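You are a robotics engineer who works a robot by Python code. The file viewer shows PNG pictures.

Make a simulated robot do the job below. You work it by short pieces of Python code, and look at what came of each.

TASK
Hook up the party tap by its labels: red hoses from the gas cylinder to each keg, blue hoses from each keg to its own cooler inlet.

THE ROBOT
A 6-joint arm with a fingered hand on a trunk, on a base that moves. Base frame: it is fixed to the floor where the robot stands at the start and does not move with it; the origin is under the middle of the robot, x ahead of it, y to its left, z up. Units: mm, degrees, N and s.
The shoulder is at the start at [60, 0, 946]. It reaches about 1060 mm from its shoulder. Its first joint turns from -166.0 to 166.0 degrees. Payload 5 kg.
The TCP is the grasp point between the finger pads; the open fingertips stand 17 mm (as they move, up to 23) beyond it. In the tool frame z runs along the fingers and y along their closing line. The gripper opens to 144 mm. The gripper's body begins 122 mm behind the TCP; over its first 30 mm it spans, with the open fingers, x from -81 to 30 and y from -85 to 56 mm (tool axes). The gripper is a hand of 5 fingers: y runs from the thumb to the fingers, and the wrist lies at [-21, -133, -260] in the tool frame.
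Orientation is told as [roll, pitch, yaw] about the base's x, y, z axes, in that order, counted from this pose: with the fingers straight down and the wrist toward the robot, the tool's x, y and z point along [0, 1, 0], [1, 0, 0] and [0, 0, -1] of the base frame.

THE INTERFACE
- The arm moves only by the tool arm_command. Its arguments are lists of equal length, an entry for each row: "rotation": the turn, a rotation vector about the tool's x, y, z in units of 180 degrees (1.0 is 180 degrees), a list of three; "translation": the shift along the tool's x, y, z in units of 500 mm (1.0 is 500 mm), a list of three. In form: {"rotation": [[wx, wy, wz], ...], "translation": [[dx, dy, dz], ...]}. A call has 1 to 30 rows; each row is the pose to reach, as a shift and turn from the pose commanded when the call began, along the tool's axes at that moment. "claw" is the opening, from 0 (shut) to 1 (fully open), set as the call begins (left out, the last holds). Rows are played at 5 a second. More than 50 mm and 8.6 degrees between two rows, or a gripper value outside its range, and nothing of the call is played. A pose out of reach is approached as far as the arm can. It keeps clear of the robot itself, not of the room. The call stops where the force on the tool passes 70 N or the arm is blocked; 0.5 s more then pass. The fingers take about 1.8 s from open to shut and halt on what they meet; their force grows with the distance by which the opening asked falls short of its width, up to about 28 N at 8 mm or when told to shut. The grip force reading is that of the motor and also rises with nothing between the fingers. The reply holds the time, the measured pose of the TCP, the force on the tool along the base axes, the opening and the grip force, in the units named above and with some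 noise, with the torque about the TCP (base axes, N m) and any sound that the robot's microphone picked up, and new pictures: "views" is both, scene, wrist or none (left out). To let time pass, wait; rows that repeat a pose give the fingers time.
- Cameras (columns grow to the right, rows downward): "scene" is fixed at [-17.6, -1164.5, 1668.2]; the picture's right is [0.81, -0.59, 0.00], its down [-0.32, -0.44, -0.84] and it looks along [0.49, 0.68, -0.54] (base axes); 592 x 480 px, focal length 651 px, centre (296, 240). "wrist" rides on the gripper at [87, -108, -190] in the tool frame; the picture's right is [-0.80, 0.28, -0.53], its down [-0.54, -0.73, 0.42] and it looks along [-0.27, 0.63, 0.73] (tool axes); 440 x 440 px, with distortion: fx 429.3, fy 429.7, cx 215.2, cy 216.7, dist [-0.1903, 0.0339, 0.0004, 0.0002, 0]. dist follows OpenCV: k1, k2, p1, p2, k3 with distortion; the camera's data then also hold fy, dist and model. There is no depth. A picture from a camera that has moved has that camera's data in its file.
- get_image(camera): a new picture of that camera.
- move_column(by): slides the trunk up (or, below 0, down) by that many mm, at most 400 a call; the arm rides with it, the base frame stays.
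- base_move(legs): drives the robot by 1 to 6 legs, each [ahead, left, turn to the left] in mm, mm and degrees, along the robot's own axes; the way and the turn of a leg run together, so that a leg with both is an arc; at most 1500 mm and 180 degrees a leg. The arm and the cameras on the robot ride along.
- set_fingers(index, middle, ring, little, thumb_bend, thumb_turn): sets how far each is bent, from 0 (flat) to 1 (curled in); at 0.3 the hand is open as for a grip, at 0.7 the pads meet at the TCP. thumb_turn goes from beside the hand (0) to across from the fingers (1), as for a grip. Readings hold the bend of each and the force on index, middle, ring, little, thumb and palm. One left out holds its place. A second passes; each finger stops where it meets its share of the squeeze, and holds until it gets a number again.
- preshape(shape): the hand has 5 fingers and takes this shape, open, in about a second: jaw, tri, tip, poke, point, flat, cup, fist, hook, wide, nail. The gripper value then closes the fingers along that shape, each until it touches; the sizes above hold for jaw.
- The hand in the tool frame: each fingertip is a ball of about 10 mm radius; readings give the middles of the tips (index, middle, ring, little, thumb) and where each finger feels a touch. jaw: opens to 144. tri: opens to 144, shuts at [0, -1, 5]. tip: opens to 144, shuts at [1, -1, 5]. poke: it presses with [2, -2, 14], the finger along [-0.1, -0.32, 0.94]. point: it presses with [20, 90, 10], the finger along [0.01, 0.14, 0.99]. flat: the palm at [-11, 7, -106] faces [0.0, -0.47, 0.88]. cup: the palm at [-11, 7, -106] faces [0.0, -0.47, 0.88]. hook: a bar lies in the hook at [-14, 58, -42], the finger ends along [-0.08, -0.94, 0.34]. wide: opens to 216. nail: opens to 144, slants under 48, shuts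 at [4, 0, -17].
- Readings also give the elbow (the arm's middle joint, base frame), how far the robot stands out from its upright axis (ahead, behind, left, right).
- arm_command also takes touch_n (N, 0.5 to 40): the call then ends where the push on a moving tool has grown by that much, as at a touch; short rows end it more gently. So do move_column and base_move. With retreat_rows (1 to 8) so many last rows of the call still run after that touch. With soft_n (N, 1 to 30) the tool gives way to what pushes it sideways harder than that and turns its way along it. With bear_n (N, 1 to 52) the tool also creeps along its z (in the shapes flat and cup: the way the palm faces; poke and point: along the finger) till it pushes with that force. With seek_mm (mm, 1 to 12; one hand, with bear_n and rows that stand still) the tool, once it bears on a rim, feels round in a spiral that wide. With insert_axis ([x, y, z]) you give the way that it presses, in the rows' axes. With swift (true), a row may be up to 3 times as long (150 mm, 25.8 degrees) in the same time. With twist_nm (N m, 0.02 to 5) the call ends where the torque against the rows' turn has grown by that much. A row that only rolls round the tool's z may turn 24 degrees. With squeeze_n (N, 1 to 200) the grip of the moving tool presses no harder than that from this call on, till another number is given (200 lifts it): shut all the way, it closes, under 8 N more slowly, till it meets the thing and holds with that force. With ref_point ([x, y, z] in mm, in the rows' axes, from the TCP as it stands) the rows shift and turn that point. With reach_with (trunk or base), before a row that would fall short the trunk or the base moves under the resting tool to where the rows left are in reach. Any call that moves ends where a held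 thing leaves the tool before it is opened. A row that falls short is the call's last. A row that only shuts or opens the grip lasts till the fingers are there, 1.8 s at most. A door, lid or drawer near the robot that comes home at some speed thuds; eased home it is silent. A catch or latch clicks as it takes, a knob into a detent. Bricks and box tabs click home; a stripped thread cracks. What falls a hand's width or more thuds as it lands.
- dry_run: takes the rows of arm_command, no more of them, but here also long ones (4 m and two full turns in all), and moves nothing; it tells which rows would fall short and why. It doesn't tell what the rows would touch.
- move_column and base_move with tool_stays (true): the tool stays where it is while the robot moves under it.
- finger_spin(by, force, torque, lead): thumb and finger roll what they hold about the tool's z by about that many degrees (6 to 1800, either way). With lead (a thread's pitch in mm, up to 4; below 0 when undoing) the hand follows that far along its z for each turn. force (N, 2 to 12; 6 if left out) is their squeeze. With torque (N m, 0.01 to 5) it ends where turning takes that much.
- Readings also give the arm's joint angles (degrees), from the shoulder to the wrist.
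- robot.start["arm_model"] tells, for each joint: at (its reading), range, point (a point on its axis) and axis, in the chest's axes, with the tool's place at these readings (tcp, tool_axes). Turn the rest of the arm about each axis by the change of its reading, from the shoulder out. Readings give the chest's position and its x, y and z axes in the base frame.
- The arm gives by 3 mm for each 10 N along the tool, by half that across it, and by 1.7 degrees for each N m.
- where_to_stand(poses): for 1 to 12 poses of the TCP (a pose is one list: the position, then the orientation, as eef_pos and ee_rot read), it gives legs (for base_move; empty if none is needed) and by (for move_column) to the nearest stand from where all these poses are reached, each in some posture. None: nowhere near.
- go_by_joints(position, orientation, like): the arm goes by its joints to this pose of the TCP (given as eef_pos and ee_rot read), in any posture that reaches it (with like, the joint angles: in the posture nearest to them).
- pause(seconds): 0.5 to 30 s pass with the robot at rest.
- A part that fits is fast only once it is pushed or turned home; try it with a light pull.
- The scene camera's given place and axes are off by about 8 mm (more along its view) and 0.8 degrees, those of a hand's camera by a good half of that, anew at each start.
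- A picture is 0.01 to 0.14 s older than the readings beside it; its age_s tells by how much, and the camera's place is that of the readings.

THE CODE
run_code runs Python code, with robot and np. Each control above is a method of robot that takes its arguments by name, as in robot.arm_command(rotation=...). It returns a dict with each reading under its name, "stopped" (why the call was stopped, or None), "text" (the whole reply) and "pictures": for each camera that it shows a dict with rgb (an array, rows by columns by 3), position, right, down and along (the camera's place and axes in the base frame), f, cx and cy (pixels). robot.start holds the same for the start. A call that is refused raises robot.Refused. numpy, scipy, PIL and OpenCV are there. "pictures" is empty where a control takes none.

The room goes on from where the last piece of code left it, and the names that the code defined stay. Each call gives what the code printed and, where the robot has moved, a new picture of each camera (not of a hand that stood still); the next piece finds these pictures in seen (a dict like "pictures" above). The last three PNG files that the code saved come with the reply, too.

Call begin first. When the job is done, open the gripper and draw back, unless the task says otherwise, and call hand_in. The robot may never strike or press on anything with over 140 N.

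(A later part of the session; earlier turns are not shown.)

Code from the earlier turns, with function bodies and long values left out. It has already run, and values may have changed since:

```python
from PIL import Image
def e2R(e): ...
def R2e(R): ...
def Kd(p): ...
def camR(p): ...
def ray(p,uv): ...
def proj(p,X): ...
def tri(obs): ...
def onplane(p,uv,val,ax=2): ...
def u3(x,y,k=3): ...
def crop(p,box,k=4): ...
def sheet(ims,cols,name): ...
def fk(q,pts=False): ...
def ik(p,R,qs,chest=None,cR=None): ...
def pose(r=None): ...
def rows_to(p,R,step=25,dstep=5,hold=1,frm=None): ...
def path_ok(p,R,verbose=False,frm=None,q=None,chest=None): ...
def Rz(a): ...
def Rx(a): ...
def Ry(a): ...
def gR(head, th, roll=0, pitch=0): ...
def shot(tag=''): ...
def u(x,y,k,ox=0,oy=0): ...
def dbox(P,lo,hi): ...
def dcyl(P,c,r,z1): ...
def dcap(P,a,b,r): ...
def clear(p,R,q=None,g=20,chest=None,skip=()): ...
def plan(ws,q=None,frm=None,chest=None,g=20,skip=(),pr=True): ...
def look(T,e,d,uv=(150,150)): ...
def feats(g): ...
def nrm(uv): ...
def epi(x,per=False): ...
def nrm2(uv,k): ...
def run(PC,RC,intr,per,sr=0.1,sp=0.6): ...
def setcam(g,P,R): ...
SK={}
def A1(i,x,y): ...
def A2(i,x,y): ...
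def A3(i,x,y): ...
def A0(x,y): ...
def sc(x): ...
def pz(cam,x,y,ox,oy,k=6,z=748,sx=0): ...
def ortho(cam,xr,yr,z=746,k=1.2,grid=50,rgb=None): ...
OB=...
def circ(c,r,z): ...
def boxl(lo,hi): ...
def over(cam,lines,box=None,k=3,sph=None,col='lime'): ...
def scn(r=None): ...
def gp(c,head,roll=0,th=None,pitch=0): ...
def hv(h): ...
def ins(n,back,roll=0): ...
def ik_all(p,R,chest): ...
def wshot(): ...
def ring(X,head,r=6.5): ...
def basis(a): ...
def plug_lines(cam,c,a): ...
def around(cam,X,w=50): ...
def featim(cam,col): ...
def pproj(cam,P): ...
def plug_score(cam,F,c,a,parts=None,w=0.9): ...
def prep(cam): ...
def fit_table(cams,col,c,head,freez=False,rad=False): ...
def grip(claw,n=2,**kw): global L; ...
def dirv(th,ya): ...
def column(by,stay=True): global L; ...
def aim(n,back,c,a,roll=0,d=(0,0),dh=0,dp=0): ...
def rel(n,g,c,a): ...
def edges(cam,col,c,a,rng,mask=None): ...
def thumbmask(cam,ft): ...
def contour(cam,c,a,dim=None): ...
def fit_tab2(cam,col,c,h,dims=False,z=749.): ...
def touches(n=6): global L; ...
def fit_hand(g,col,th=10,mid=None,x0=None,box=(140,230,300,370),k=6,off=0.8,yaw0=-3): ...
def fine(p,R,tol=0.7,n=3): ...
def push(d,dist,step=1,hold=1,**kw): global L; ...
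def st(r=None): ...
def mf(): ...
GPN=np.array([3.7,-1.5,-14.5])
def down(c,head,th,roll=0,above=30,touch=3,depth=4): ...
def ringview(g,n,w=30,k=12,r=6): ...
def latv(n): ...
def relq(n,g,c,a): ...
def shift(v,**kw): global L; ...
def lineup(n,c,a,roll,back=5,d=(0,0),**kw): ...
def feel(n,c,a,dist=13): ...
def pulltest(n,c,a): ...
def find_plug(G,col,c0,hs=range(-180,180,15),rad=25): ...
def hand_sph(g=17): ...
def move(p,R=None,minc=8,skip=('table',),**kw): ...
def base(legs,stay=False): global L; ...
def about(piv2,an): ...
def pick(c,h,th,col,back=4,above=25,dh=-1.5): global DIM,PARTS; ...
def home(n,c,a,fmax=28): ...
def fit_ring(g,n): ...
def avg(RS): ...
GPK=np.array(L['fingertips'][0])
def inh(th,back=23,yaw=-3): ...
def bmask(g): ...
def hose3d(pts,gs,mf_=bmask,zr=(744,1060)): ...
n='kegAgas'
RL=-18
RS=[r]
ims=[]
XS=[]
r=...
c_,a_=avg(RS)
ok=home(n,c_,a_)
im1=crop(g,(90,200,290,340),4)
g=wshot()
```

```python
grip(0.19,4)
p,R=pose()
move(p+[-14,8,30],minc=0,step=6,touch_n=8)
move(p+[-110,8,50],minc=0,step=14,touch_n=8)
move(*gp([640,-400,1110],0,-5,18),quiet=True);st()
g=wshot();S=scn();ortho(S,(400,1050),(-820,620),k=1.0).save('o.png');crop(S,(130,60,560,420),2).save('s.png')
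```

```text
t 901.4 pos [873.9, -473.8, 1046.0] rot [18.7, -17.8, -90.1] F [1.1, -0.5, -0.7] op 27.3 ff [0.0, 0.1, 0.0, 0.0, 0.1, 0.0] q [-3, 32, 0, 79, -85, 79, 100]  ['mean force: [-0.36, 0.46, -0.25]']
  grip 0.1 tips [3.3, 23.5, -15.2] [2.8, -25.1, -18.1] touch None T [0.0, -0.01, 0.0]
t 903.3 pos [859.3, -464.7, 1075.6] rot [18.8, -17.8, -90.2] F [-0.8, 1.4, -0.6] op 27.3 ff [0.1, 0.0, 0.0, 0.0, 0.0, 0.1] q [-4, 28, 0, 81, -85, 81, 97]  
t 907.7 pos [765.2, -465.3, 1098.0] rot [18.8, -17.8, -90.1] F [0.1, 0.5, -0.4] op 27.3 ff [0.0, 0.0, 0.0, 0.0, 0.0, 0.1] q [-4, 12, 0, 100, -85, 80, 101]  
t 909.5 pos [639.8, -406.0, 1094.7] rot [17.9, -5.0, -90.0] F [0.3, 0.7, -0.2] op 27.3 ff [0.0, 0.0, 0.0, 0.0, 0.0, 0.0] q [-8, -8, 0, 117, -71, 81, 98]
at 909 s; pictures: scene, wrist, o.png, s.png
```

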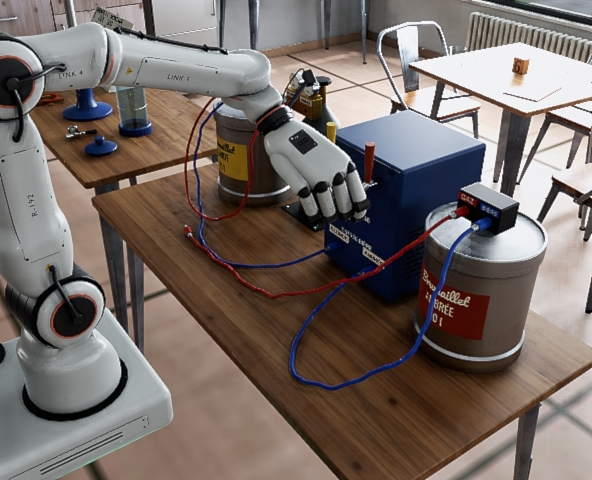

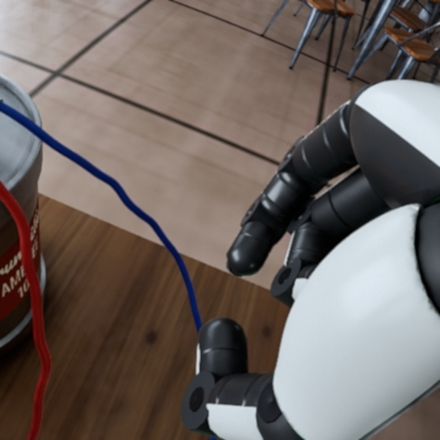

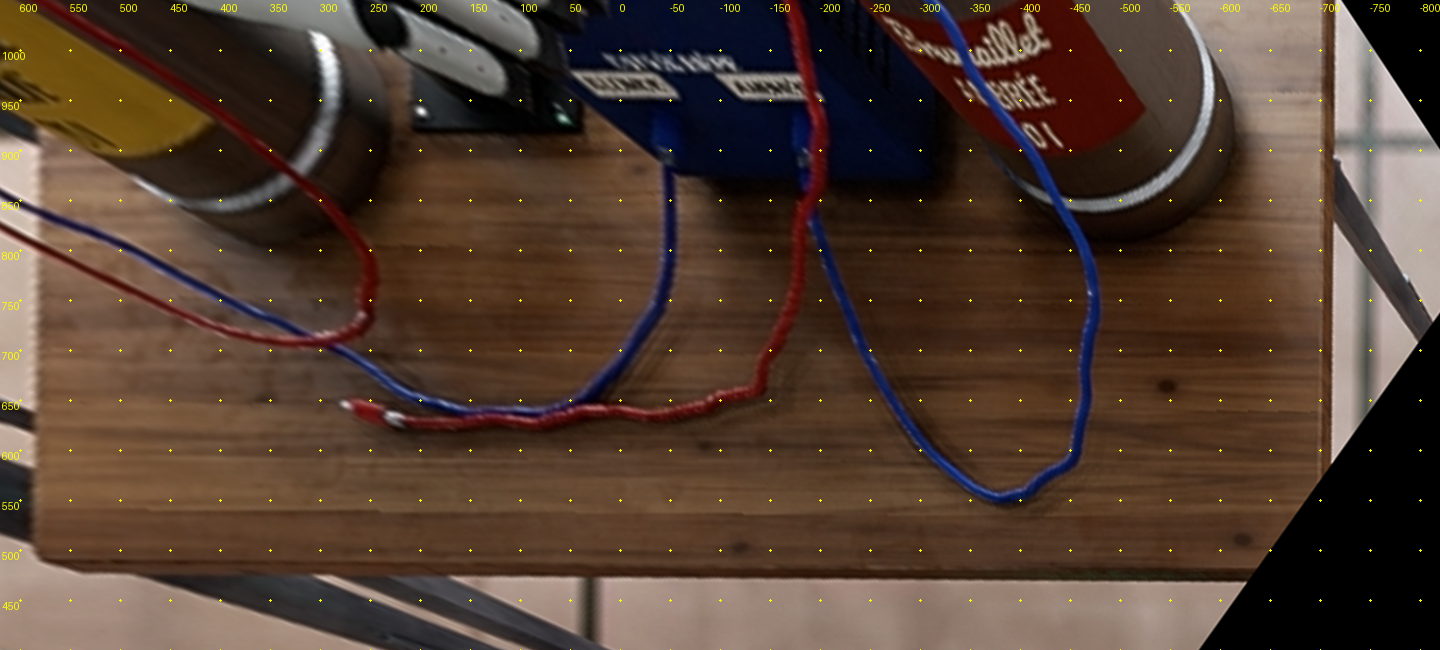

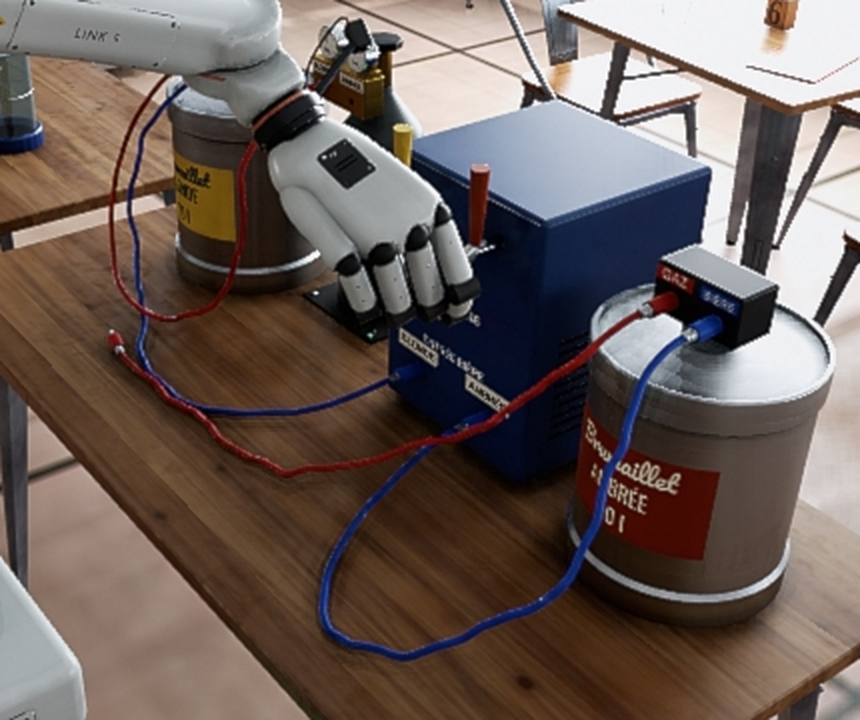

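```python
base([[-50,360,0]])
ws=[gp([590,0,1090],45,0,15),gp([580,60,1070],90,0,10)]
plan(ws,g=26)
for w in ws: move(*w,quiet=True)
column(-170,False)
g1=wshot()
move(*gp([580,190,850],90,-10,10),quiet=True,touch_n=8);st()
g2=wshot();S=scn()
ortho(g2,(520,780),(60,400),z=747,k=2.5).save('o.png')
crop(S,(160,60,340,290),4).save('s.png')
```

```text
t 911.9 pos [591.7, -40.4, 1094.0] rot [17.6, -5.1, -90.2] F [-1.1, 0.6, -0.5] op 27.3 ff [0.0, 0.0, 0.1, 0.0, 0.0, 0.0] q [-8, -8, 0, 117, -71, 81, 98]  
  base [40.3, 58.5, -0.3]
[ 591.19   -0.93 1075.04] [ 15.   0. -45.] err 0.0 jump 12 m5 42 [  5. -17.   0. 126. -34.  42.  49.] (np.float64(203.7), 'tapB', 2)
[ 581.5    58.87 1055.08] [10.  0. -0.] err 0.0 jump 13 m5 36 [ 11. -14.   0. 125.  15.  42. -35.] (np.float64(190.1), 'hangB', 1)
t 919.4 pos [582.2, 60.1, 887.7] rot [10.3, -0.1, -0.3] F [-0.1, 0.7, 1.5] op 27.3 ff [0.0, 0.0, 0.1, 0.1, 0.0, 0.1] q [10, -14, 0, 125, 14, 42, -34]  
  chest [44.5, 57.7, 897.1]
t 925.5 pos [582.4, 188.8, 832.8] rot [10.1, -9.9, 0.0] F [0.7, 0.4, -0.6] op 27.3 ff [0.0, 0.1, 0.0, 0.0, 0.0, 0.0] q [-12, -15, 0, 138, -7, 11, 15]
at 926 s; pictures: scene, wrist, o.png, s.png
```

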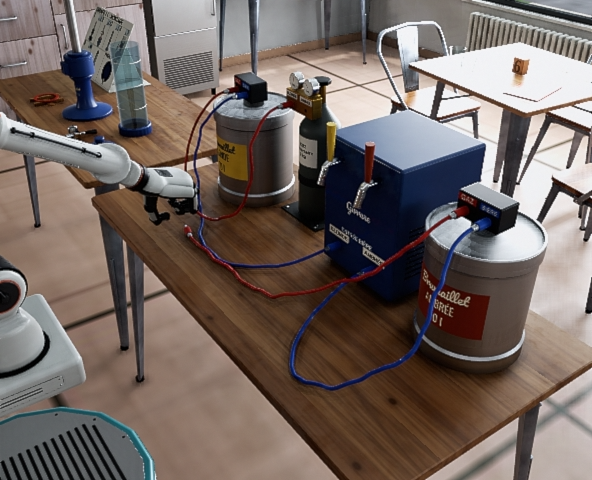

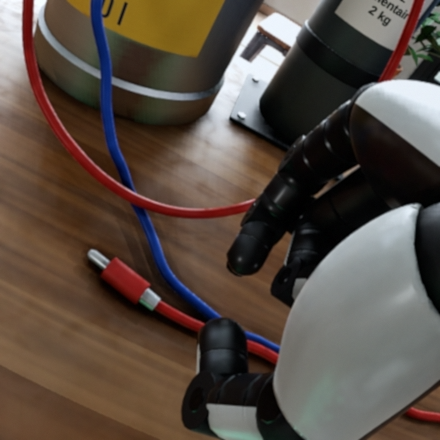

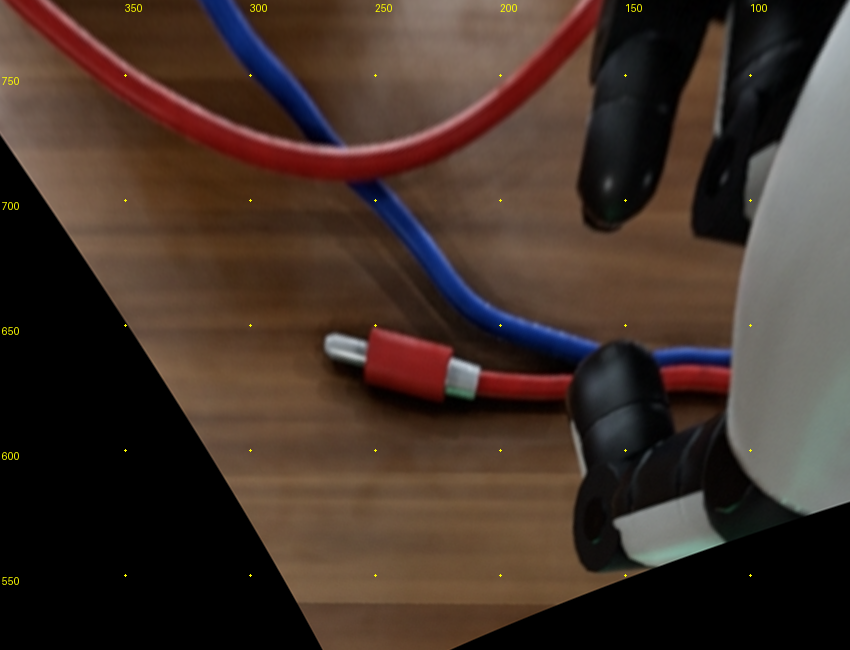

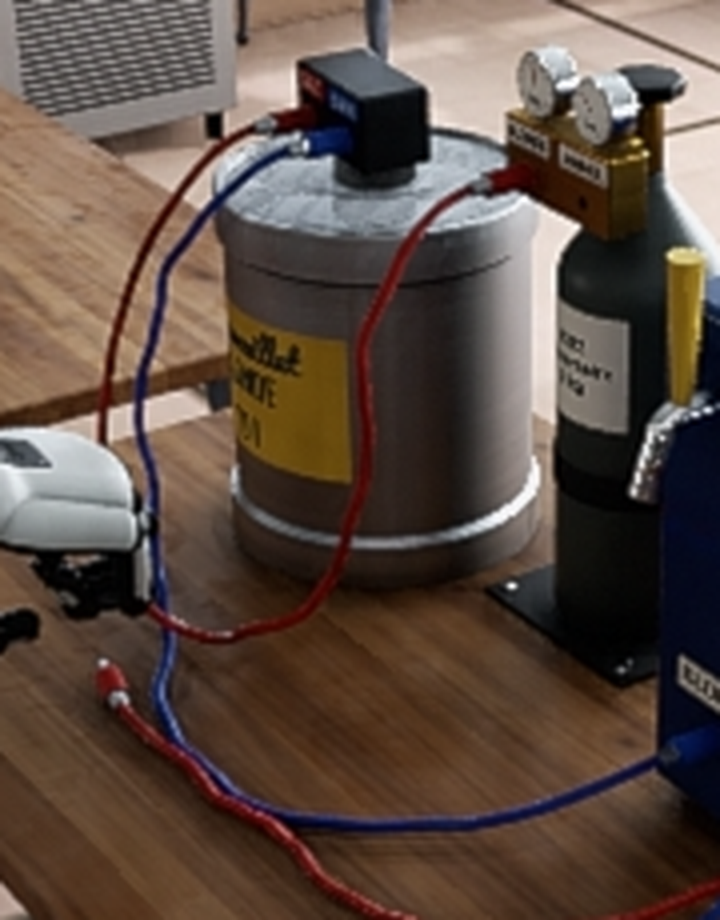

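```python
def rmask(g):
    x=g['rgb'].astype(float);return (x[...,0]>70)&(x[...,0]>2.1*x[...,1])&(x[...,0]>2.1*x[...,2])
prep(g1);prep(g2)
pts=[np.array([160,60])+np.array(p)/4 for p in[(420,230),(372,320),(365,420),(350,530),(310,610),(270,627),(220,637),(170,622),(105,420)]]
hose3d(pts,[g1,g2],rmask,(770,1070))
pts=[np.array([160,60])+np.array(p)/4 for p in[(165,270),(140,400),(155,520),(167,650),(160,700)]]
hose3d(pts,[g1,g2],bmask,(744,1070))
Image.fromarray(g1['rgb']).save('w.png')
c,h=find_plug(g2,'r',(634,237),[72,78,84],5)
```

```text
[265. 118.] [(array([1232.,  764.,  770.]), np.float64(99.0)), (array([1232.,  764.,  770.]), np.float64(99.0))]
[253. 140.] [(array([1084.,  614.,  770.]), np.float64(99.0)), (array([1084.,  614.,  770.]), np.float64(99.0))]
[251. 165.] [(array([729.,  47., 996.]), np.float64(1.1)), (array([783., 137., 946.]), np.float64(-3.6))]
[248. 192.] [(array([767., 134., 872.]), np.float64(-4.8)), (array([759., 121., 880.]), np.float64(56.2))]
[238. 212.] [(array([745., 154., 810.]), np.float64(-3.2)), (array([755., 172., 798.]), np.float64(26.2))]
[228. 217.] [(array([723., 171., 796.]), np.float64(-3.8)), (array([725., 174., 794.]), np.float64(1.8))]
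[215. 219.] [(array([702., 203., 780.]), np.float64(-4.2)), (array([702., 203., 780.]), np.float64(-4.0))]
[202. 216.] [(array([681., 235., 784.]), np.float64(-4.7)), (array([675., 222., 792.]), np.float64(-3.7))]
[186. 165.] [(array([ 594.,  119., 1006.]), np.float64(-0.6)), (array([624., 184., 972.]), np.float64(-1.2))]
[201. 128.] [(array([1021.,  873.,  744.]), np.float64(99.0)), (array([1021.,  873.,  744.]), np.float64(99.0))]
[195. 160.] [(array([ 591.,   65., 1040.]), np.float64(10.3)), (array([870., 638., 744.]), np.float64(99.0))]
[199. 190.] [(array([668., 217., 874.]), np.float64(71.9)), (array([712., 307., 822.]), np.float64(-4.0))]
[202. 222.] [(array([681., 243., 758.]), np.float64(-4.3)), (array([679., 240., 760.]), np.float64(-4.1))]
[200. 235.] [(array([655., 208., 744.]), np.float64(-3.5)), (array([653., 202., 748.]), np.float64(-2.9))]
plug [ 74.  632.7 236.8  74.5]
at 926 s; pictures: w.png
```

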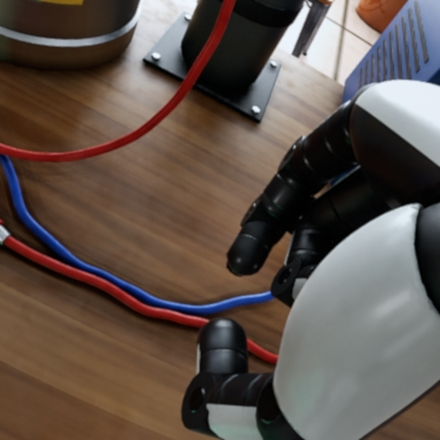

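```python
RH=np.array([(880,160,1075),(835,152,1058),(803,143,1010),(783,137,946),(767,134,872),(745,154,810),(723,171,796),(702,203,780),(680,232,786),(668,275,810),(675,320,860),(710,360,940),(770,385,1020),(850,390,1054)],float)
BB=np.array([(848,335,1055),(790,335,1030),(745,330,950),(712,307,822),(681,243,758),(655,208,745),(637,150,745),(640,60,745)],float)
OB['hangB']=lambda P:np.minimum.reduce([dcap(P,A[i],A[i+1],5) for A in (RH,BB[:5]) for i in range(len(A)-1)])
GP=GPK
for hh,rl,th in[(90,-20,10),(90,-20,25),(75,-20,10),(60,-20,10),(60,-15,0),(110,-20,20)]:
    print(hh,rl,th)
    plan([gp([620,215,810],hh,rl,th),gp([652,233,775],hh,rl,th),gp([652,233,753],hh,rl,th),gp([580,215,753],hh,rl,th)],g=10,skip=('table',))
```

```text
90 -20 10
[618.84 210.79 812.89] [ 10. -20.  -0.] err 0.0 jump 93 m5 4 [ -16.   -9.    0.  141. -155.   13.  163.] (np.float64(56.7), 'hangB', 1)
[650.84 228.79 777.89] [ 10. -20.  -0.] err 0.0 jump 5 m5 17 [ -17.    1.    0.  137. -162.   20.  168.] (np.float64(7.9), 'hangB', 1)
[650.84 228.79 755.89] [ 10. -20.  -0.] err 2.8 jump 4 m5 24 [ -18.    4.    0.  137. -164.   24.  169.] (np.float64(-6.2), 'hangB', 1)
[578.84 210.79 755.89] [ 10. -20.  -0.] err 12.5 jump 4 m5 22 [ -18.   -5.    0.  147. -163.   22.  168.] (np.float64(18.2), 'hangB', 1)
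90 -20 25
[619.25 210.13 811.77] [ 25. -20.  -0.] err 0.0 jump 85 m5 6 [  -4.   -6.    0.  143.  129.   27. -128.] (np.float64(59.6), 'hangB', 1)
[651.25 228.13 776.77] [ 25. -20.  -0.] err 0.0 jump 7 m5 29 [  -7.    4.    0.  138.  140.   31. -140.] (np.float64(10.9), 'hangB', 1)
[651.25 228.13 754.77] [ 25. -20.  -0.] err 0.0 jump 5 m5 35 [  -7.    8.    0.  139.  142.   35. -145.] (np.float64(-3.6), 'hangB', 1)
[579.25 210.13 754.77] [ 25. -20.  -0.] err 18.3 jump 7 m5 35 [  -4.   -1.    0.  147.  135.   35. -139.] (np.float64(20.1), 'hangB', 1)
75 -20 10
[617.79 211.24 812.89] [ 10. -20. -15.] err 0.0 jump 69 m5 11 [ -26.   -7.    0.  139. -110.   31.  125.] (np.float64(59.3), 'hangB', 0)
[649.79 229.24 777.89] [ 10. -20. -15.] err 0.0 jump 6 m5 32 [ -27.    3.    0.  135. -120.   33.  135.] (np.float64(10.6), 'hangB', 1)
[649.79 229.24 755.89] [ 10. -20. -15.] err 0.0 jump 6 m5 35 [ -27.    6.    0.  135. -126.   35.  141.] (np.float64(-3.7), 'hangB', 1)
[577.79 211.24 755.89] [ 10. -20. -15.] err 2.0 jump 4 m5 36 [ -30.   -4.    0.  147. -125.   38.  141.] (np.float64(20.4), 'hangB', 1)
60 -20 10
[616.89 211.94 812.89] [ 10. -20. -30.] err 0.0 jump 58 m5 13 [-34.  -2.   0. 134. -98.  51. 117.] (np.float64(60.0), 'hangB', 0)
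[648.89 229.94 777.89] [ 10. -20. -30.] err 0.0 jump 5 m5 51 [ -34.    8.    0.  129. -103.   51.  124.] (np.float64(12.3), 'hangB', 0)
[648.89 229.94 755.89] [ 10. -20. -30.] err 0.0 jump 5 m5 51 [ -34.   10.    0.  130. -106.   51.  129.] (np.float64(-0.0), 'hangB', 1)
[576.89 211.94 755.89] [ 10. -20. -30.] err 0.0 jump 4 m5 52 [ -38.    1.    0.  141. -106.   54.  131.] (np.float64(23.7), 'hangB', 1)
60 -15 0
[617.26 212.42 813.64] [  0. -15. -30.] err 0.0 jump 52 m5 17 [-35.   3.   0. 125. -84.  59.  95.] (np.float64(56.5), 'hangB', 0)
[649.26 230.42 778.64] [  0. -15. -30.] err 0.0 jump 4 m5 57 [-35.  11.   0. 120. -86.  57. 100.] (np.float64(8.5), 'hangB', 0)
[649.26 230.42 756.64] [  0. -15. -30.] err 0.0 jump 4 m5 56 [-35.  14.   0. 121. -89.  56. 104.] (np.float64(-6.3), 'hangB', 1)
[577.26 212.42 756.64] [  0. -15. -30.] err 0.0 jump 4 m5 56 [-39.   4.   0. 133. -90.  58. 108.] (np.float64(17.5), 'hangB', 1)
110 -20 20
[620.76 210.29 812.16] [ 20. -20.  20.] err 0.0 jump 72 m5 11 [   3.    0.    0.  134.   89.   42. -115.] (np.float64(55.0), 'hangB', 1)
[652.76 228.29 777.16] [ 20. -20.  20.] err 0.0 jump 5 m5 41 [   0.    9.    0.  130.   98.   41. -123.] (np.float64(6.4), 'hangB', 1)
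[652.76 228.29 755.16] [ 20. -20.  20.] err 0.0 jump 6 m5 42 [   0.   12.    0.  131.  102.   42. -129.] (np.float64(-7.9), 'hangB', 1)
[580.76 210.29 755.16] [ 20. -20.  20.] err 0.0 jump 4 m5 43 [   4.    3.    0.  143.  101.   46. -133.] (np.float64(15.4), 'hangB', 2)
at 926 s; pictures: none, as the robot has not moved
```

```python
L=robot.preshape(shape='poke');GP=GPK
p,R=pose();c0=p+R@GPK
ws=[gp([575,190,835],90,5,10),gp([585,200,830],60,0,12),gp([615,215,800],60,-20,14),gp([651,233,775],60,-20,14)]
plan(ws,g=10,skip=('table',))
for w in ws: move(*w,quiet=True,step=15,dstep=4,minc=3,touch_n=6)
move(*gp([651.5,233,753],60,-20,14),step=2.5,minc=-8,touch_n=3)
g=wshot();crop(g,(60,160,320,380),3).save('w.png')
```

```text
[575.17 185.79 838.11] [10.  5. -0.] err 0.0 jump 8 m5 19 [-10.  -9.   0. 126.  -3.  35.   0.] (np.float64(95.8), 'hangB', 1)
[582.76 196.32 832.97] [ 12.   0. -30.] err 0.0 jump 17 m5 33 [-23. -10.   0. 129. -52.  41.  76.] (np.float64(95.3), 'hangB', 1)
[611.88 211.71 802.61] [ 14. -20. -30.] err 0.0 jump 19 m5 39 [ -33.   -3.    0.  138. -104.   48.  127.] (np.float64(60.4), 'hangB', 0)
[647.88 229.71 777.61] [ 14. -20. -30.] err 0.0 jump 5 m5 47 [ -33.    6.    0.  132. -108.   47.  132.] (np.float64(14.2), 'hangB', 0)
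t 937.5 pos [648.2, 230.8, 754.5] rot [14.1, -20.4, -30.0] F [-0.6, 1.3, -0.5] op 0.0 ff [0.0, 0.0, 0.1, 0.0, 0.1, 0.0] q [-33, 9, 0, 133, -113, 48, 138]
at 938 s; pictures: scene, wrist, w.png
```

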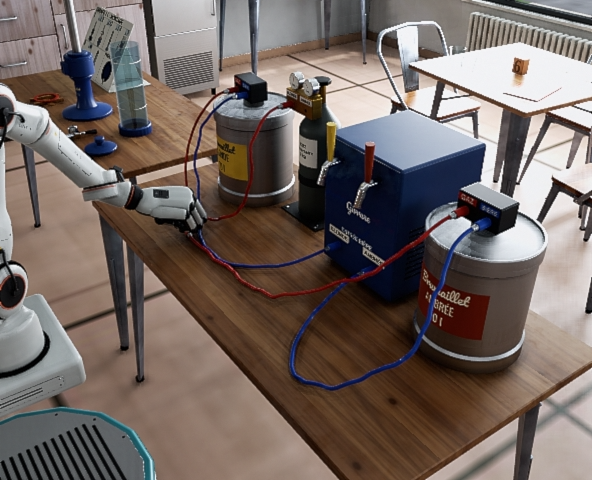

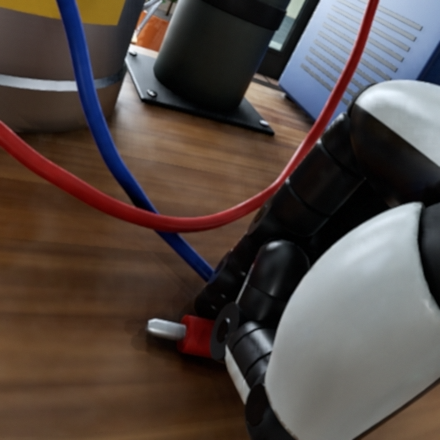

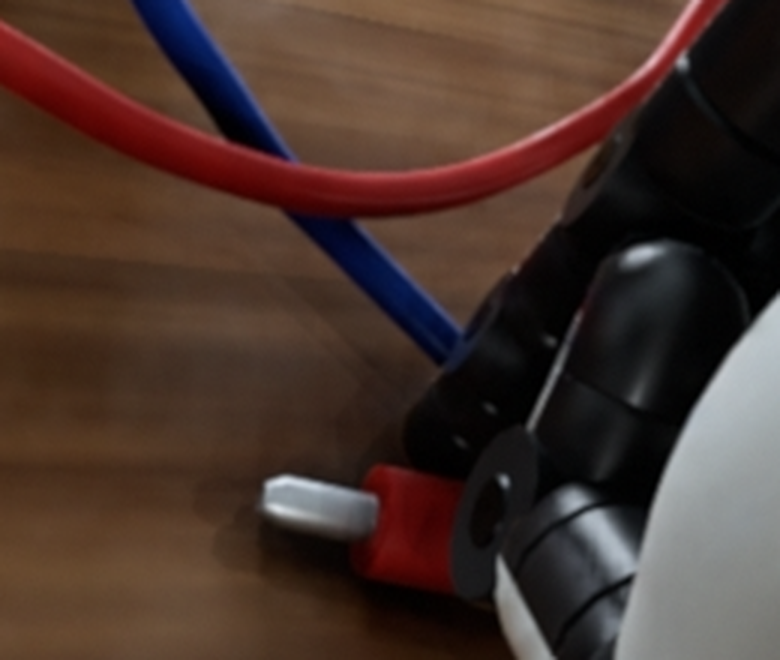

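```python
move(*gp([625,222,753],60,-20,14),step=5,touch_n=5,quiet=True)
move(*gp([590,200,753],60,-20,14),step=5,touch_n=5)
move(*gp([595,198,795],60,-15,14),step=8,quiet=True)
move(*gp([575,170,825],75,0,20),quiet=True);st()
L=robot.preshape(shape='nail');GP=GPN;grip(0.21,5)
g=wshot();ortho(g,(470,730),(-20,380),z=747,k=2.5).save('o.png')
c,h=find_plug(g,'r',(565,215),range(75,126,10),20)
over(g,plug_lines(g,c,hv(h)),(40,220,300,440),3).save('w.png')
```

```text
t 941.5 pos [586.6, 197.4, 755.6] rot [14.2, -19.9, -30.1] F [0.0, 0.4, 0.2] op 0.0 ff [0.1, 0.0, 0.1, 0.0, 0.0, 0.0] q [-34, 0, 0, 144, -114, 49, 140]  
Traceback (most recent call last):
  File "code129", line 4, in <module>
    move(*gp([575,170,825],75,0,20),quiet=True);st()
    ~~~~^^^^^^^^^^^^^^^^^^^^^^^^^^^^^^^^^^^^^^^
  File "code56", line 14, in move
    if w>2 or j>30: raise Exception(f'path bad {w:.1f} {j:.1f} {m5:.1f} {q}')
                    ^^^^^^^^^^^^^^^^^^^^^^^^^^^^^^^^^^^^^^^^^^^^^^^^^^^^^^^^^
Exception: path bad 0.0 40.9 16.4 [ -6.63 -15.06   0.   137.12   2.12  19.31  17.45]
at 943 s; pictures: scene, wrist
```

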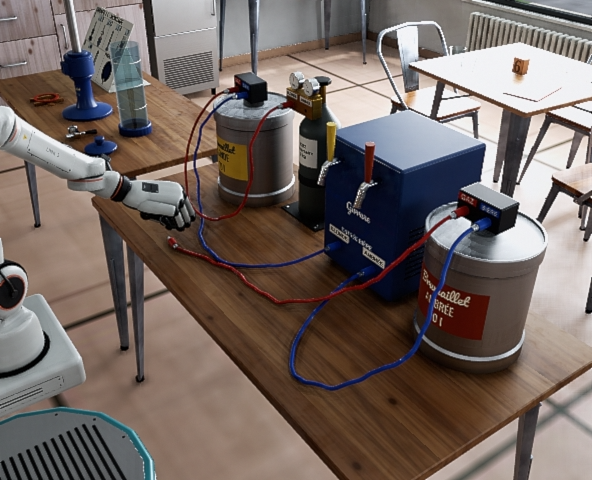

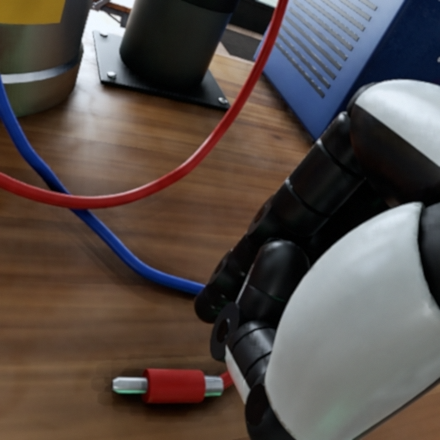

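```python
g=wshot();c,h=find_plug(g,'r',(570,210),range(65,116,10),20)
over(g,plug_lines(g,c,hv(h)),(60,280,300,440),3).save('w.png')
GP=GPN;qc=np.array(L['joint angles'])
for ch in([44,58,897],[44,58,820],[44,-60,897],[44,-120,897],[44,280,897],[44,350,897]):
    p,R=gp(c-5*hv(h),h,0,24);print(ch,[np.round(q).tolist() for q in ik_all(p,R,ch) if q[5]>0])
for th in(12,18,24):
    c_,a_=inh(th,6);row=[]
    for roll in(-10,0,5,10,15,20):
        p,R=aim('regA',-19,c_,a_,roll)
        cl=clear(p,R,None,20,None,('table',));row.append('%d:'%roll+' '.join('%.0f%s%d'%(k[0],k[1][-4:],k[2]) for k in cl[:2]))
    print(th,row)
p,R=aim('regA',-19,*inh(18,6),8)
for ch in([93,-60,1080],[93,58,1080],[93,140,1080]): print(ch,[np.round(q).tolist() for q in ik_all(p,R,ch) if q[5]>0])
```

```text
plug [ 77.  572.3 208.5  84.4]
[44, 58, 897] [[-6.0, -1.0, 0.0, 141.0, 96.0, 13.0, -78.0]]
[44, 58, 820] [[-6.0, -11.0, 0.0, 137.0, 40.0, 19.0, -24.0]]
[44, -60, 897] []
[44, -120, 897] [[-33.0, 8.0, 0.0, 131.0, -98.0, 8.0, 138.0]]
[44, 280, 897] [[30.0, 6.0, 0.0, 133.0, 62.0, 40.0, -87.0]]
[44, 350, 897] [[38.0, 11.0, 0.0, 126.0, 55.0, 47.0, -89.0]]
12 ['-10:-5ugRB5 5reg5', '0:-1ugRB5 5reg5', '5:2ugRB5 5reg5', '10:5reg5 5ugRB5', '15:5reg5 9ugRB5', '20:5reg5 13ugRB5']
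18 ['-10:-5ugRB5 6reg5', '0:-1ugRB5 6reg5', '5:2ugRB5 6reg5', '10:5ugRB5 6reg5', '15:6reg5 9ugRB5', '20:6reg5 13ugRB5']
24 ['-10:-5ugRB5 7reg5', '0:-2ugRB5 7reg5', '5:2ugRB5 7reg5', '10:5ugRB5 7reg5', '15:7reg5 9ugRB5', '20:7reg5 13ugRB5']
[93, -60, 1080] [[-22.0, 52.0, 0.0, 36.0, -69.0, 111.0, 85.0]]
[93, 58, 1080] [[-12.0, 41.0, 0.0, 53.0, -62.0, 96.0, 88.0]]
[93, 140, 1080] [[-5.0, 38.0, 0.0, 58.0, -59.0, 89.0, 86.0]]
at 943 s; pictures: w.png
```

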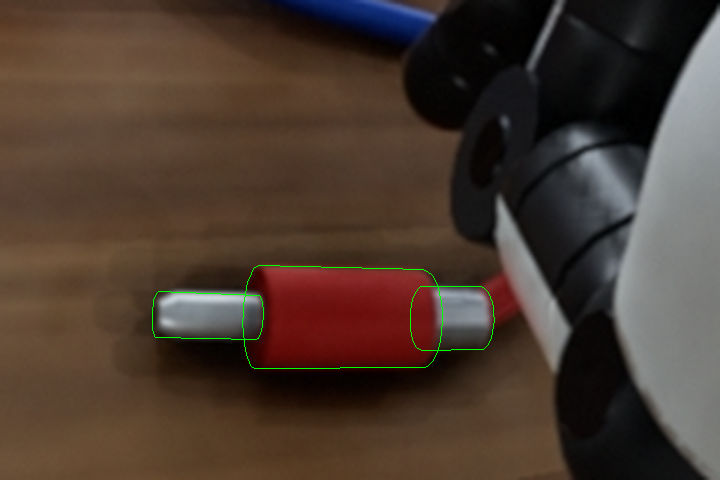

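```python
p,R=pose();move(p+[-10,-5,30],quiet=True)
column(-100,True)
L=robot.preshape(shape='nail');GP=GPN;grip(0.21,5)
ws=[gp([578,195,825],62,0,18),gp(c-25*hv(h)+[0,0,55],h,0,24)]
plan(ws+[gp(c-3*hv(h),h,0,24)],g=26,skip=('table',))
for w in ws: move(*w,quiet=True,dstep=3,step=15)
g=wshot();c,h=find_plug(g,'r',c[:2],[h-5,h,h+5],5)
im1=over(g,plug_lines(g,c,hv(h)),(60,200,320,400),3)
r=pick(c,h,24,'r',back=2)
sheet([im1,r[3]] if r else [im1],1,'w.png')
```

```text
t 946.4 pos [582.4, 189.2, 827.3] rot [13.7, -14.8, -29.5] F [-0.7, 0.0, 0.8] op 0.0 ff [0.0, 0.0, 0.0, 0.0, 0.1, 0.0] q [-30, -20, 0, 131, -71, 49, 85]  
  chest [44.8, 58.2, 798.1]
t 950.7 pos [582.3, 189.1, 827.0] rot [13.7, -14.8, -29.5] F [0.0, 0.0, -0.8] op 27.0 ff [0.1, 0.1, 0.1, 0.0, 0.0, 0.1] q [-30, -20, 0, 131, -71, 49, 85]  ['mean force: [-0.08, -0.09, 0.01]']
  grip 0.0 tips [2.6, 25.1, -16.2] [3.1, -26.9, -18.1] touch None T [-0.03, 0.02, -0.02]
[579.78 195.15 810.07] [ 18.   0. -28.] err 0.0 jump 11 m5 43 [-20. -18.   0. 127. -39.  43.  60.] (np.float64(81.5), 'hangB', 1)
[571.59 185.98 789.25] [24. -0. -6.] err 0.0 jump 21 m5 31 [ -3. -18.   0. 131.  22.  33. -14.] (np.float64(71.5), 'hangB', 1)
[573.74 207.88 734.25] [24. -0. -6.] err 0.0 jump 6 m5 22 [ -7. -13.   0. 135.  31.  22. -16.] (np.float64(52.2), 'hangB', 2)
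plug [ 70.  572.  208.2  84.3]
t 959.5 pos [574.4, 208.7, 734.7] rot [24.2, 0.0, -7.3] F [-0.7, -0.4, 0.3] op 30.7 ff [0.6, 0.0, 0.0, 0.0, 0.7, 0.0] q [-7, -13, 0, 136, 28, 21, -11] STOP: stopped in row 10: the force on the tool changed by as much as was ask 
 tips z [750.5, 752.5] touch [[-2.8, 18.0, -7.5], None, None, None, [-1.5, -17.8, -7.1]] [array([591.5, 200.8, 740.4]), array([556.2, 206.7, 740.6])]
t 961.0 pos [573.1, 208.9, 736.3] rot [24.2, -0.1, -7.3] F [0.7, 0.3, 0.8] op 30.1 ff [2.1, 0.0, 0.0, 0.0, 0.0, 0.0] q [-8, -13, 0, 136, 28, 21, -10]  ['mean force: [0.44, -0.01, 1.18]']
[[-3.5, 17.8, -5.7], None, None, None, None]
t 963.4 pos [572.9, 209.2, 735.8] rot [24.3, 0.2, -7.3] F [-1.1, 0.4, 3.7] op 10.7 ff [4.0, 0.1, 0.0, 0.1, 5.8, 0.1] q [-8, -13, 0, 136, 28, 21, -10]  ['mean force: [-0.08, -0.1, 1.63]']
  grip 3.4 tips [3.9, 13.7, -14.8] [2.8, -19.9, -17.3] touch [[2.6, 5.8, -13.2], None, None, None, [0.4, -11.3, -13.8]] T [-0.01, 0.01, -0.03]
t 964.8 pos [574.1, 208.5, 734.2] rot [24.3, 0.1, -7.2] F [-0.4, -0.1, 2.9] op 10.3 ff [15.6, 0.0, 0.2, 0.0, 17.6, 0.1] q [-8, -13, 0, 136, 28, 21, -10]  ['mean force: [-0.8, 0.07, 2.19]']
  grip 13.9 tips [5.1, 12.7, -16.3] [3.6, -18.2, -17.6] touch [[3.8, 6.0, -15.8], None, None, None, [2.4, -11.4, -16.2]] T [-0.04, 0.01, 0.02]
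inhand x [ 3.01 -0.36  1.36 19.52 -8.07  0.04  0.14  0.27 -0.23 -0.23] sd [1.4  0.75] tip [37.18 -8.26 -2.47] score 50.7
 world [569.63 208.89 748.85] [-0.02  1.    0.08]
at 965 s; pictures: scene, wrist, w.png
```

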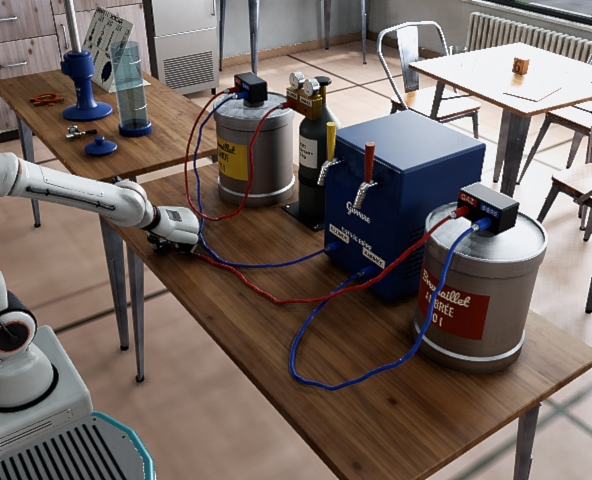

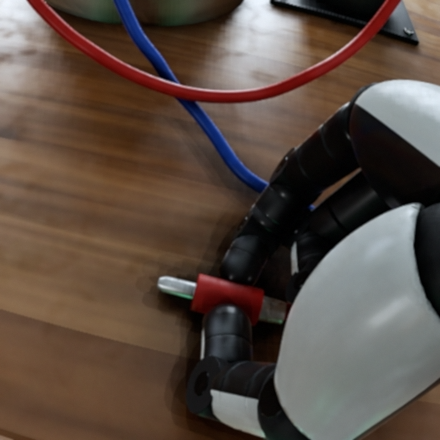

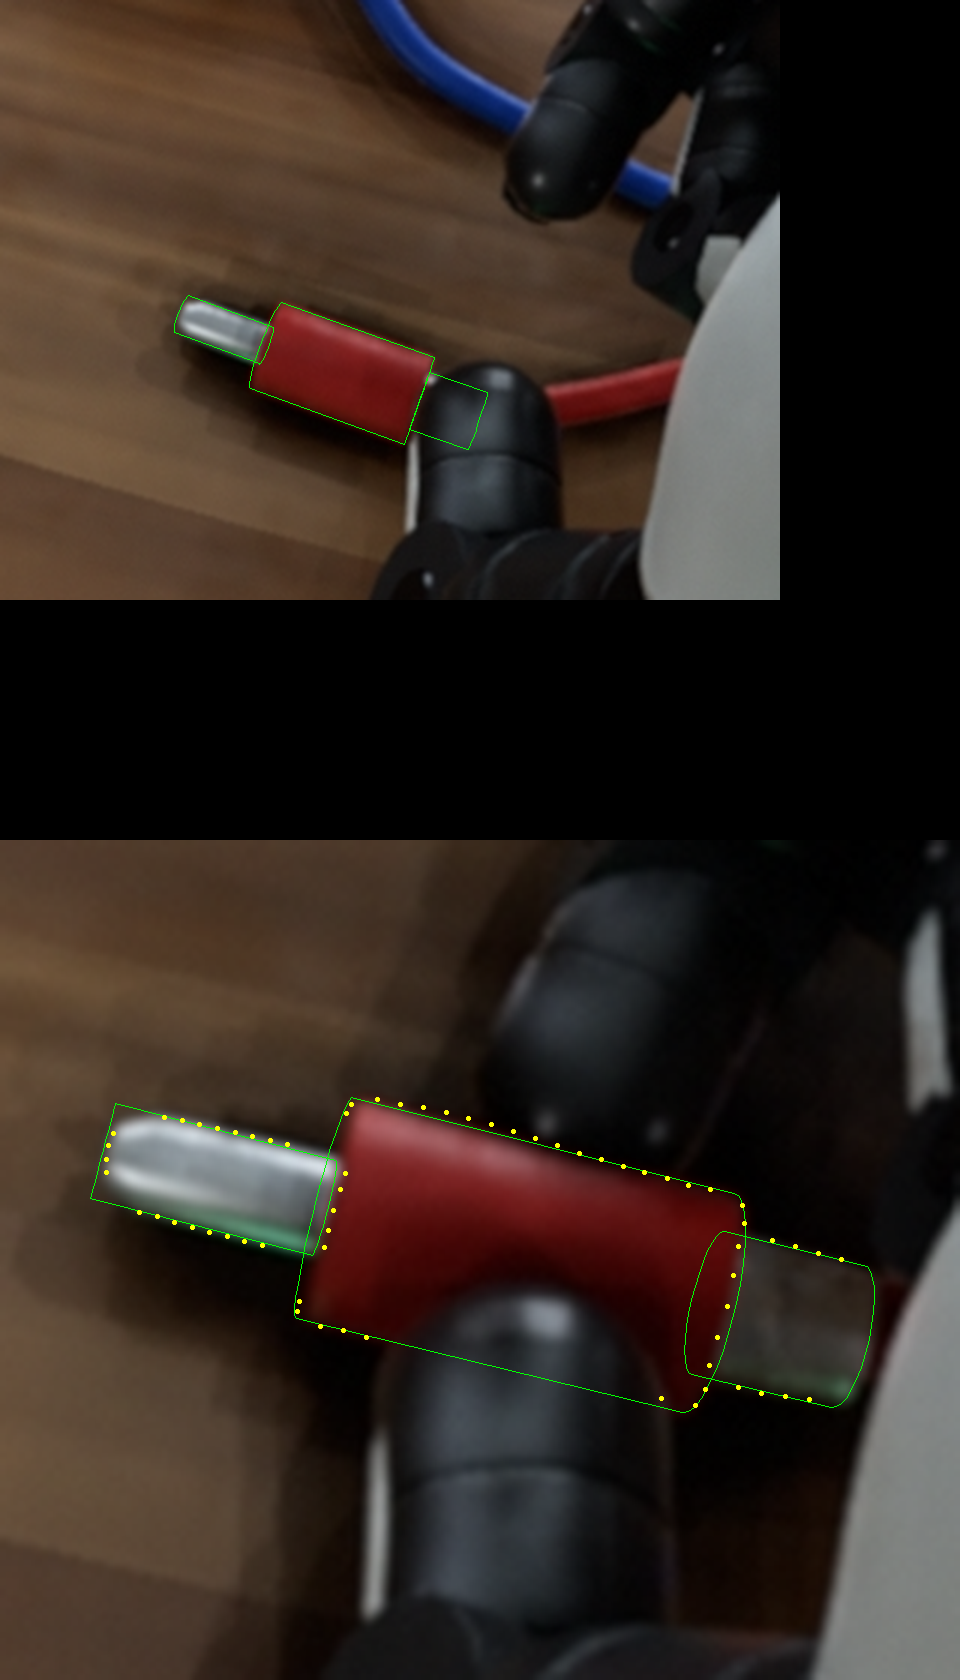

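```python
grip(0,2,squeeze_n=200)
p,R=pose();move(p+[0,0,16],step=6,quiet=True)
ws=[gp([578,185,800],80,5,21),gp([595,130,875],55,10,20)]
plan(ws,g=18,skip=('table',))
for w in ws: move(*w,step=12,dstep=3,touch_n=8)
column(140,False)
move(*gp([660,100,1050],25,12,18),step=12,dstep=3,touch_n=8)
column(140,True)
base([[50,60,0]],stay=True)
g=wshot();r=fit_hand(g,'r',16,x0=r[2],k=4);r[3].save('w.png');print(L['touch'])
```

```text
t 965.7 pos [574.3, 208.4, 734.3] rot [24.3, 0.1, -7.2] F [-0.4, -0.3, 1.1] op 10.2 ff [13.6, 0.1, 0.0, 0.0, 14.4, 0.1] q [-8, -13, 0, 136, 28, 21, -10]  ['mean force: [-0.22, -0.01, 1.92]']
  grip 12.6 tips [5.1, 12.7, -16.3] [4.0, -18.5, -18.1] touch [[4.1, 5.6, -15.8], None, None, None, [4.2, -9.8, -16.5]] T [0.04, -0.01, 0.0]
[578.5  186.68 785.06] [ 21.   5. -10.] err 0.0 jump 11 m5 30 [ -6. -14.   0. 127.   5.  37.   5.] (np.float64(59.9), 'hangB', 2)
[594.94 131.85 860.07] [ 20.  10. -35.] err 0.0 jump 10 m5 41 [ -6. -15.   0. 115. -22.  56.  37.] (np.float64(83.8), 'hangB', 1)
t 968.7 pos [579.3, 186.1, 785.5] rot [20.8, 4.7, -10.2] F [0.1, 0.6, 0.3] op 9.8 ff [12.1, 0.0, 0.1, 0.0, 12.1, 0.0] q [-6, -14, 0, 126, 4, 37, 5]  
t 973.2 pos [595.2, 131.8, 860.5] rot [19.8, 10.0, -34.9] F [0.5, 0.4, 0.3] op 9.9 ff [11.7, 0.1, 0.0, 0.0, 11.7, 0.1] q [-6, -15, 0, 115, -23, 57, 37]  
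t 975.5 pos [595.5, 132.1, 1000.0] rot [19.8, 10.0, -34.9] F [-0.7, -0.5, 0.1] op 9.9 ff [11.8, 0.1, 0.1, 0.0, 11.6, 0.0] q [-6, -15, 0, 115, -22, 57, 37]  
  chest [43.9, 59.7, 937.5]
t 979.9 pos [659.9, 102.7, 1037.0] rot [18.2, 11.9, -65.1] F [-0.3, -0.1, 0.3] op 9.4 ff [11.5, 0.0, 0.1, 0.1, 11.3, 0.0] q [-10, -2, 0, 97, -44, 77, 67]  
t 982.5 pos [660.6, 100.2, 1037.4] rot [18.1, 11.9, -65.1] F [0.7, 0.0, -0.6] op 9.8 ff [11.7, 0.0, 0.1, 0.1, 11.6, 0.1] q [-10, 1, 0, 113, -43, 55, 84]  
  chest [44.8, 59.5, 1076.8]
t 984.8 pos [658.0, 99.6, 1037.1] rot [17.8, 12.1, -65.2] F [-0.4, 0.2, -0.3] op 9.8 ff [11.6, 0.0, 0.0, 0.1, 11.3, 0.0] q [-2, -8, 0, 122, -39, 52, 76]  
  base [89.0, 111.3, -0.2]
inhand x [ 2.83 -0.71  2.2  22.71 -4.59 -0.38 -0.15 -0.56 -0.13 -0.14] sd [1.2  0.67] tip [36.97 -5.91 -0.6 ] score 55.4
[[3.7, 5.6, -16.6], None, None, None, [4.2, -10.1, -17.0]]
at 985 s; pictures: scene, wrist, w.png
```

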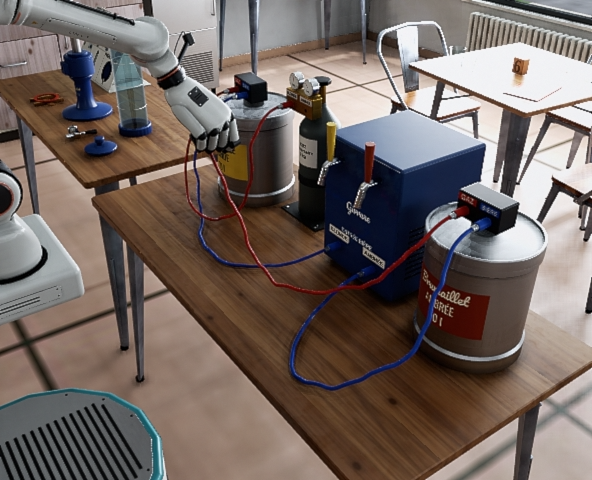

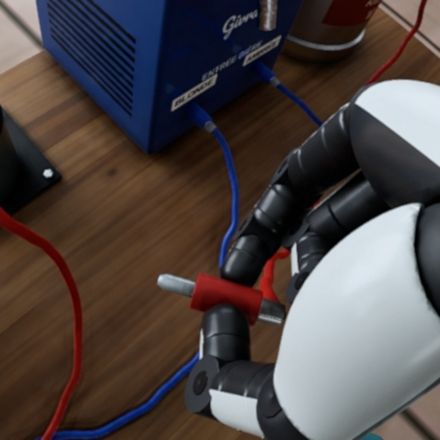

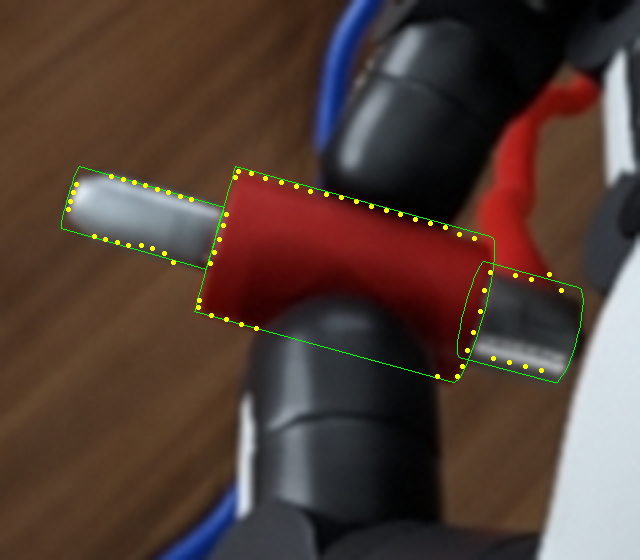

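```python
n='regA';RL=17;c_,a_=r[0],r[1]
plan([aim(n,110,c_,a_,RL),aim(n,60,c_,a_,RL),aim(n,-19,c_,a_,RL)],g=17,skip=('table',))
move(*aim(n,110,c_,a_,RL),step=12,dstep=3,touch_n=8)
RS=[];XS=[];ims=[]
for b in(75,58,42):
    move(*aim(n,b,c_,a_,RL),step=10,touch_n=6,quiet=True)
    g=wshot();r=fit_hand(g,'r',20,x0=r[2],k=3);RS.append(r);ims.append(r[3])
    try:
        X,im=fit_ring(g,n);XS.append(X);ims.append(im.resize((420,420)))
    except Exception as e_: print(e_)
    rel(n,g,c_,a_)
sheet(ims,2,'w.png')
```

```text
[ 780.15   98.6  1060.23] [ 21.  17. -95.] err 0.0 jump 7 m5 55 [ -6.  13.   0.  95. -48.  72. 102.] (np.float64(47.8), 'hangB', 5)
[ 830.15   98.25 1060.23] [ 21.  17. -95.] err 0.0 jump 6 m5 73 [ -5.  21.   0.  84. -48.  75.  99.] (np.float64(18.4), 'hangB', 5)
[ 909.15   97.7  1060.23] [ 21.  17. -95.] err 0.0 jump 8 m5 77 [ -4.  35.   0.  63. -49.  82.  92.] (np.float64(2.9), 'reg', 5)
t 990.3 pos [780.8, 99.0, 1061.7] rot [21.1, 17.2, -94.9] F [-1.0, -0.4, 0.2] op 9.8 ff [11.7, 0.1, 0.0, 0.0, 11.6, 0.1] q [-6, 13, 0, 95, -47, 72, 101]  
inhand x [ 2.66 -1.45  2.43 23.31 -3.83 -0.26 -0.18  0.08 -0.06 -0.16] sd [1.64 0.92] tip [36.58 -5.75  0.16] score 59.3
 ring offset depth/left/up [ 0.07  2.43 -0.99] score -2.75
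 tip depth -75.3 left -0.3 up -2.0 | axis left -0.4 up 0.2 deg
inhand x [ 1.87 -1.12  2.35 23.47 -3.93 -0.29 -0.22  0.16 -0.13 -0.16] sd [1.65 0.92] tip [36.59 -5.88  0.05] score 59.7
 ring offset depth/left/up [ 0.28  1.76 -0.71] score -2.12
 tip depth -57.8 left 0.6 up 0.7 | axis left 0.1 up 0.1 deg
inhand x [ 2.62 -1.3   2.56 24.24 -4.56 -0.3  -0.15  0.18 -0.2  -0.14] sd [1.68 0.93] tip [36.03 -6.31  0.47] score 60.1
 ring offset depth/left/up [ 0.69  1.91 -0.77] score -1.82
 tip depth -43.1 left 0.6 up 1.9 | axis left 0.1 up 0.0 deg
at 995 s; pictures: scene, wrist, w.png
```

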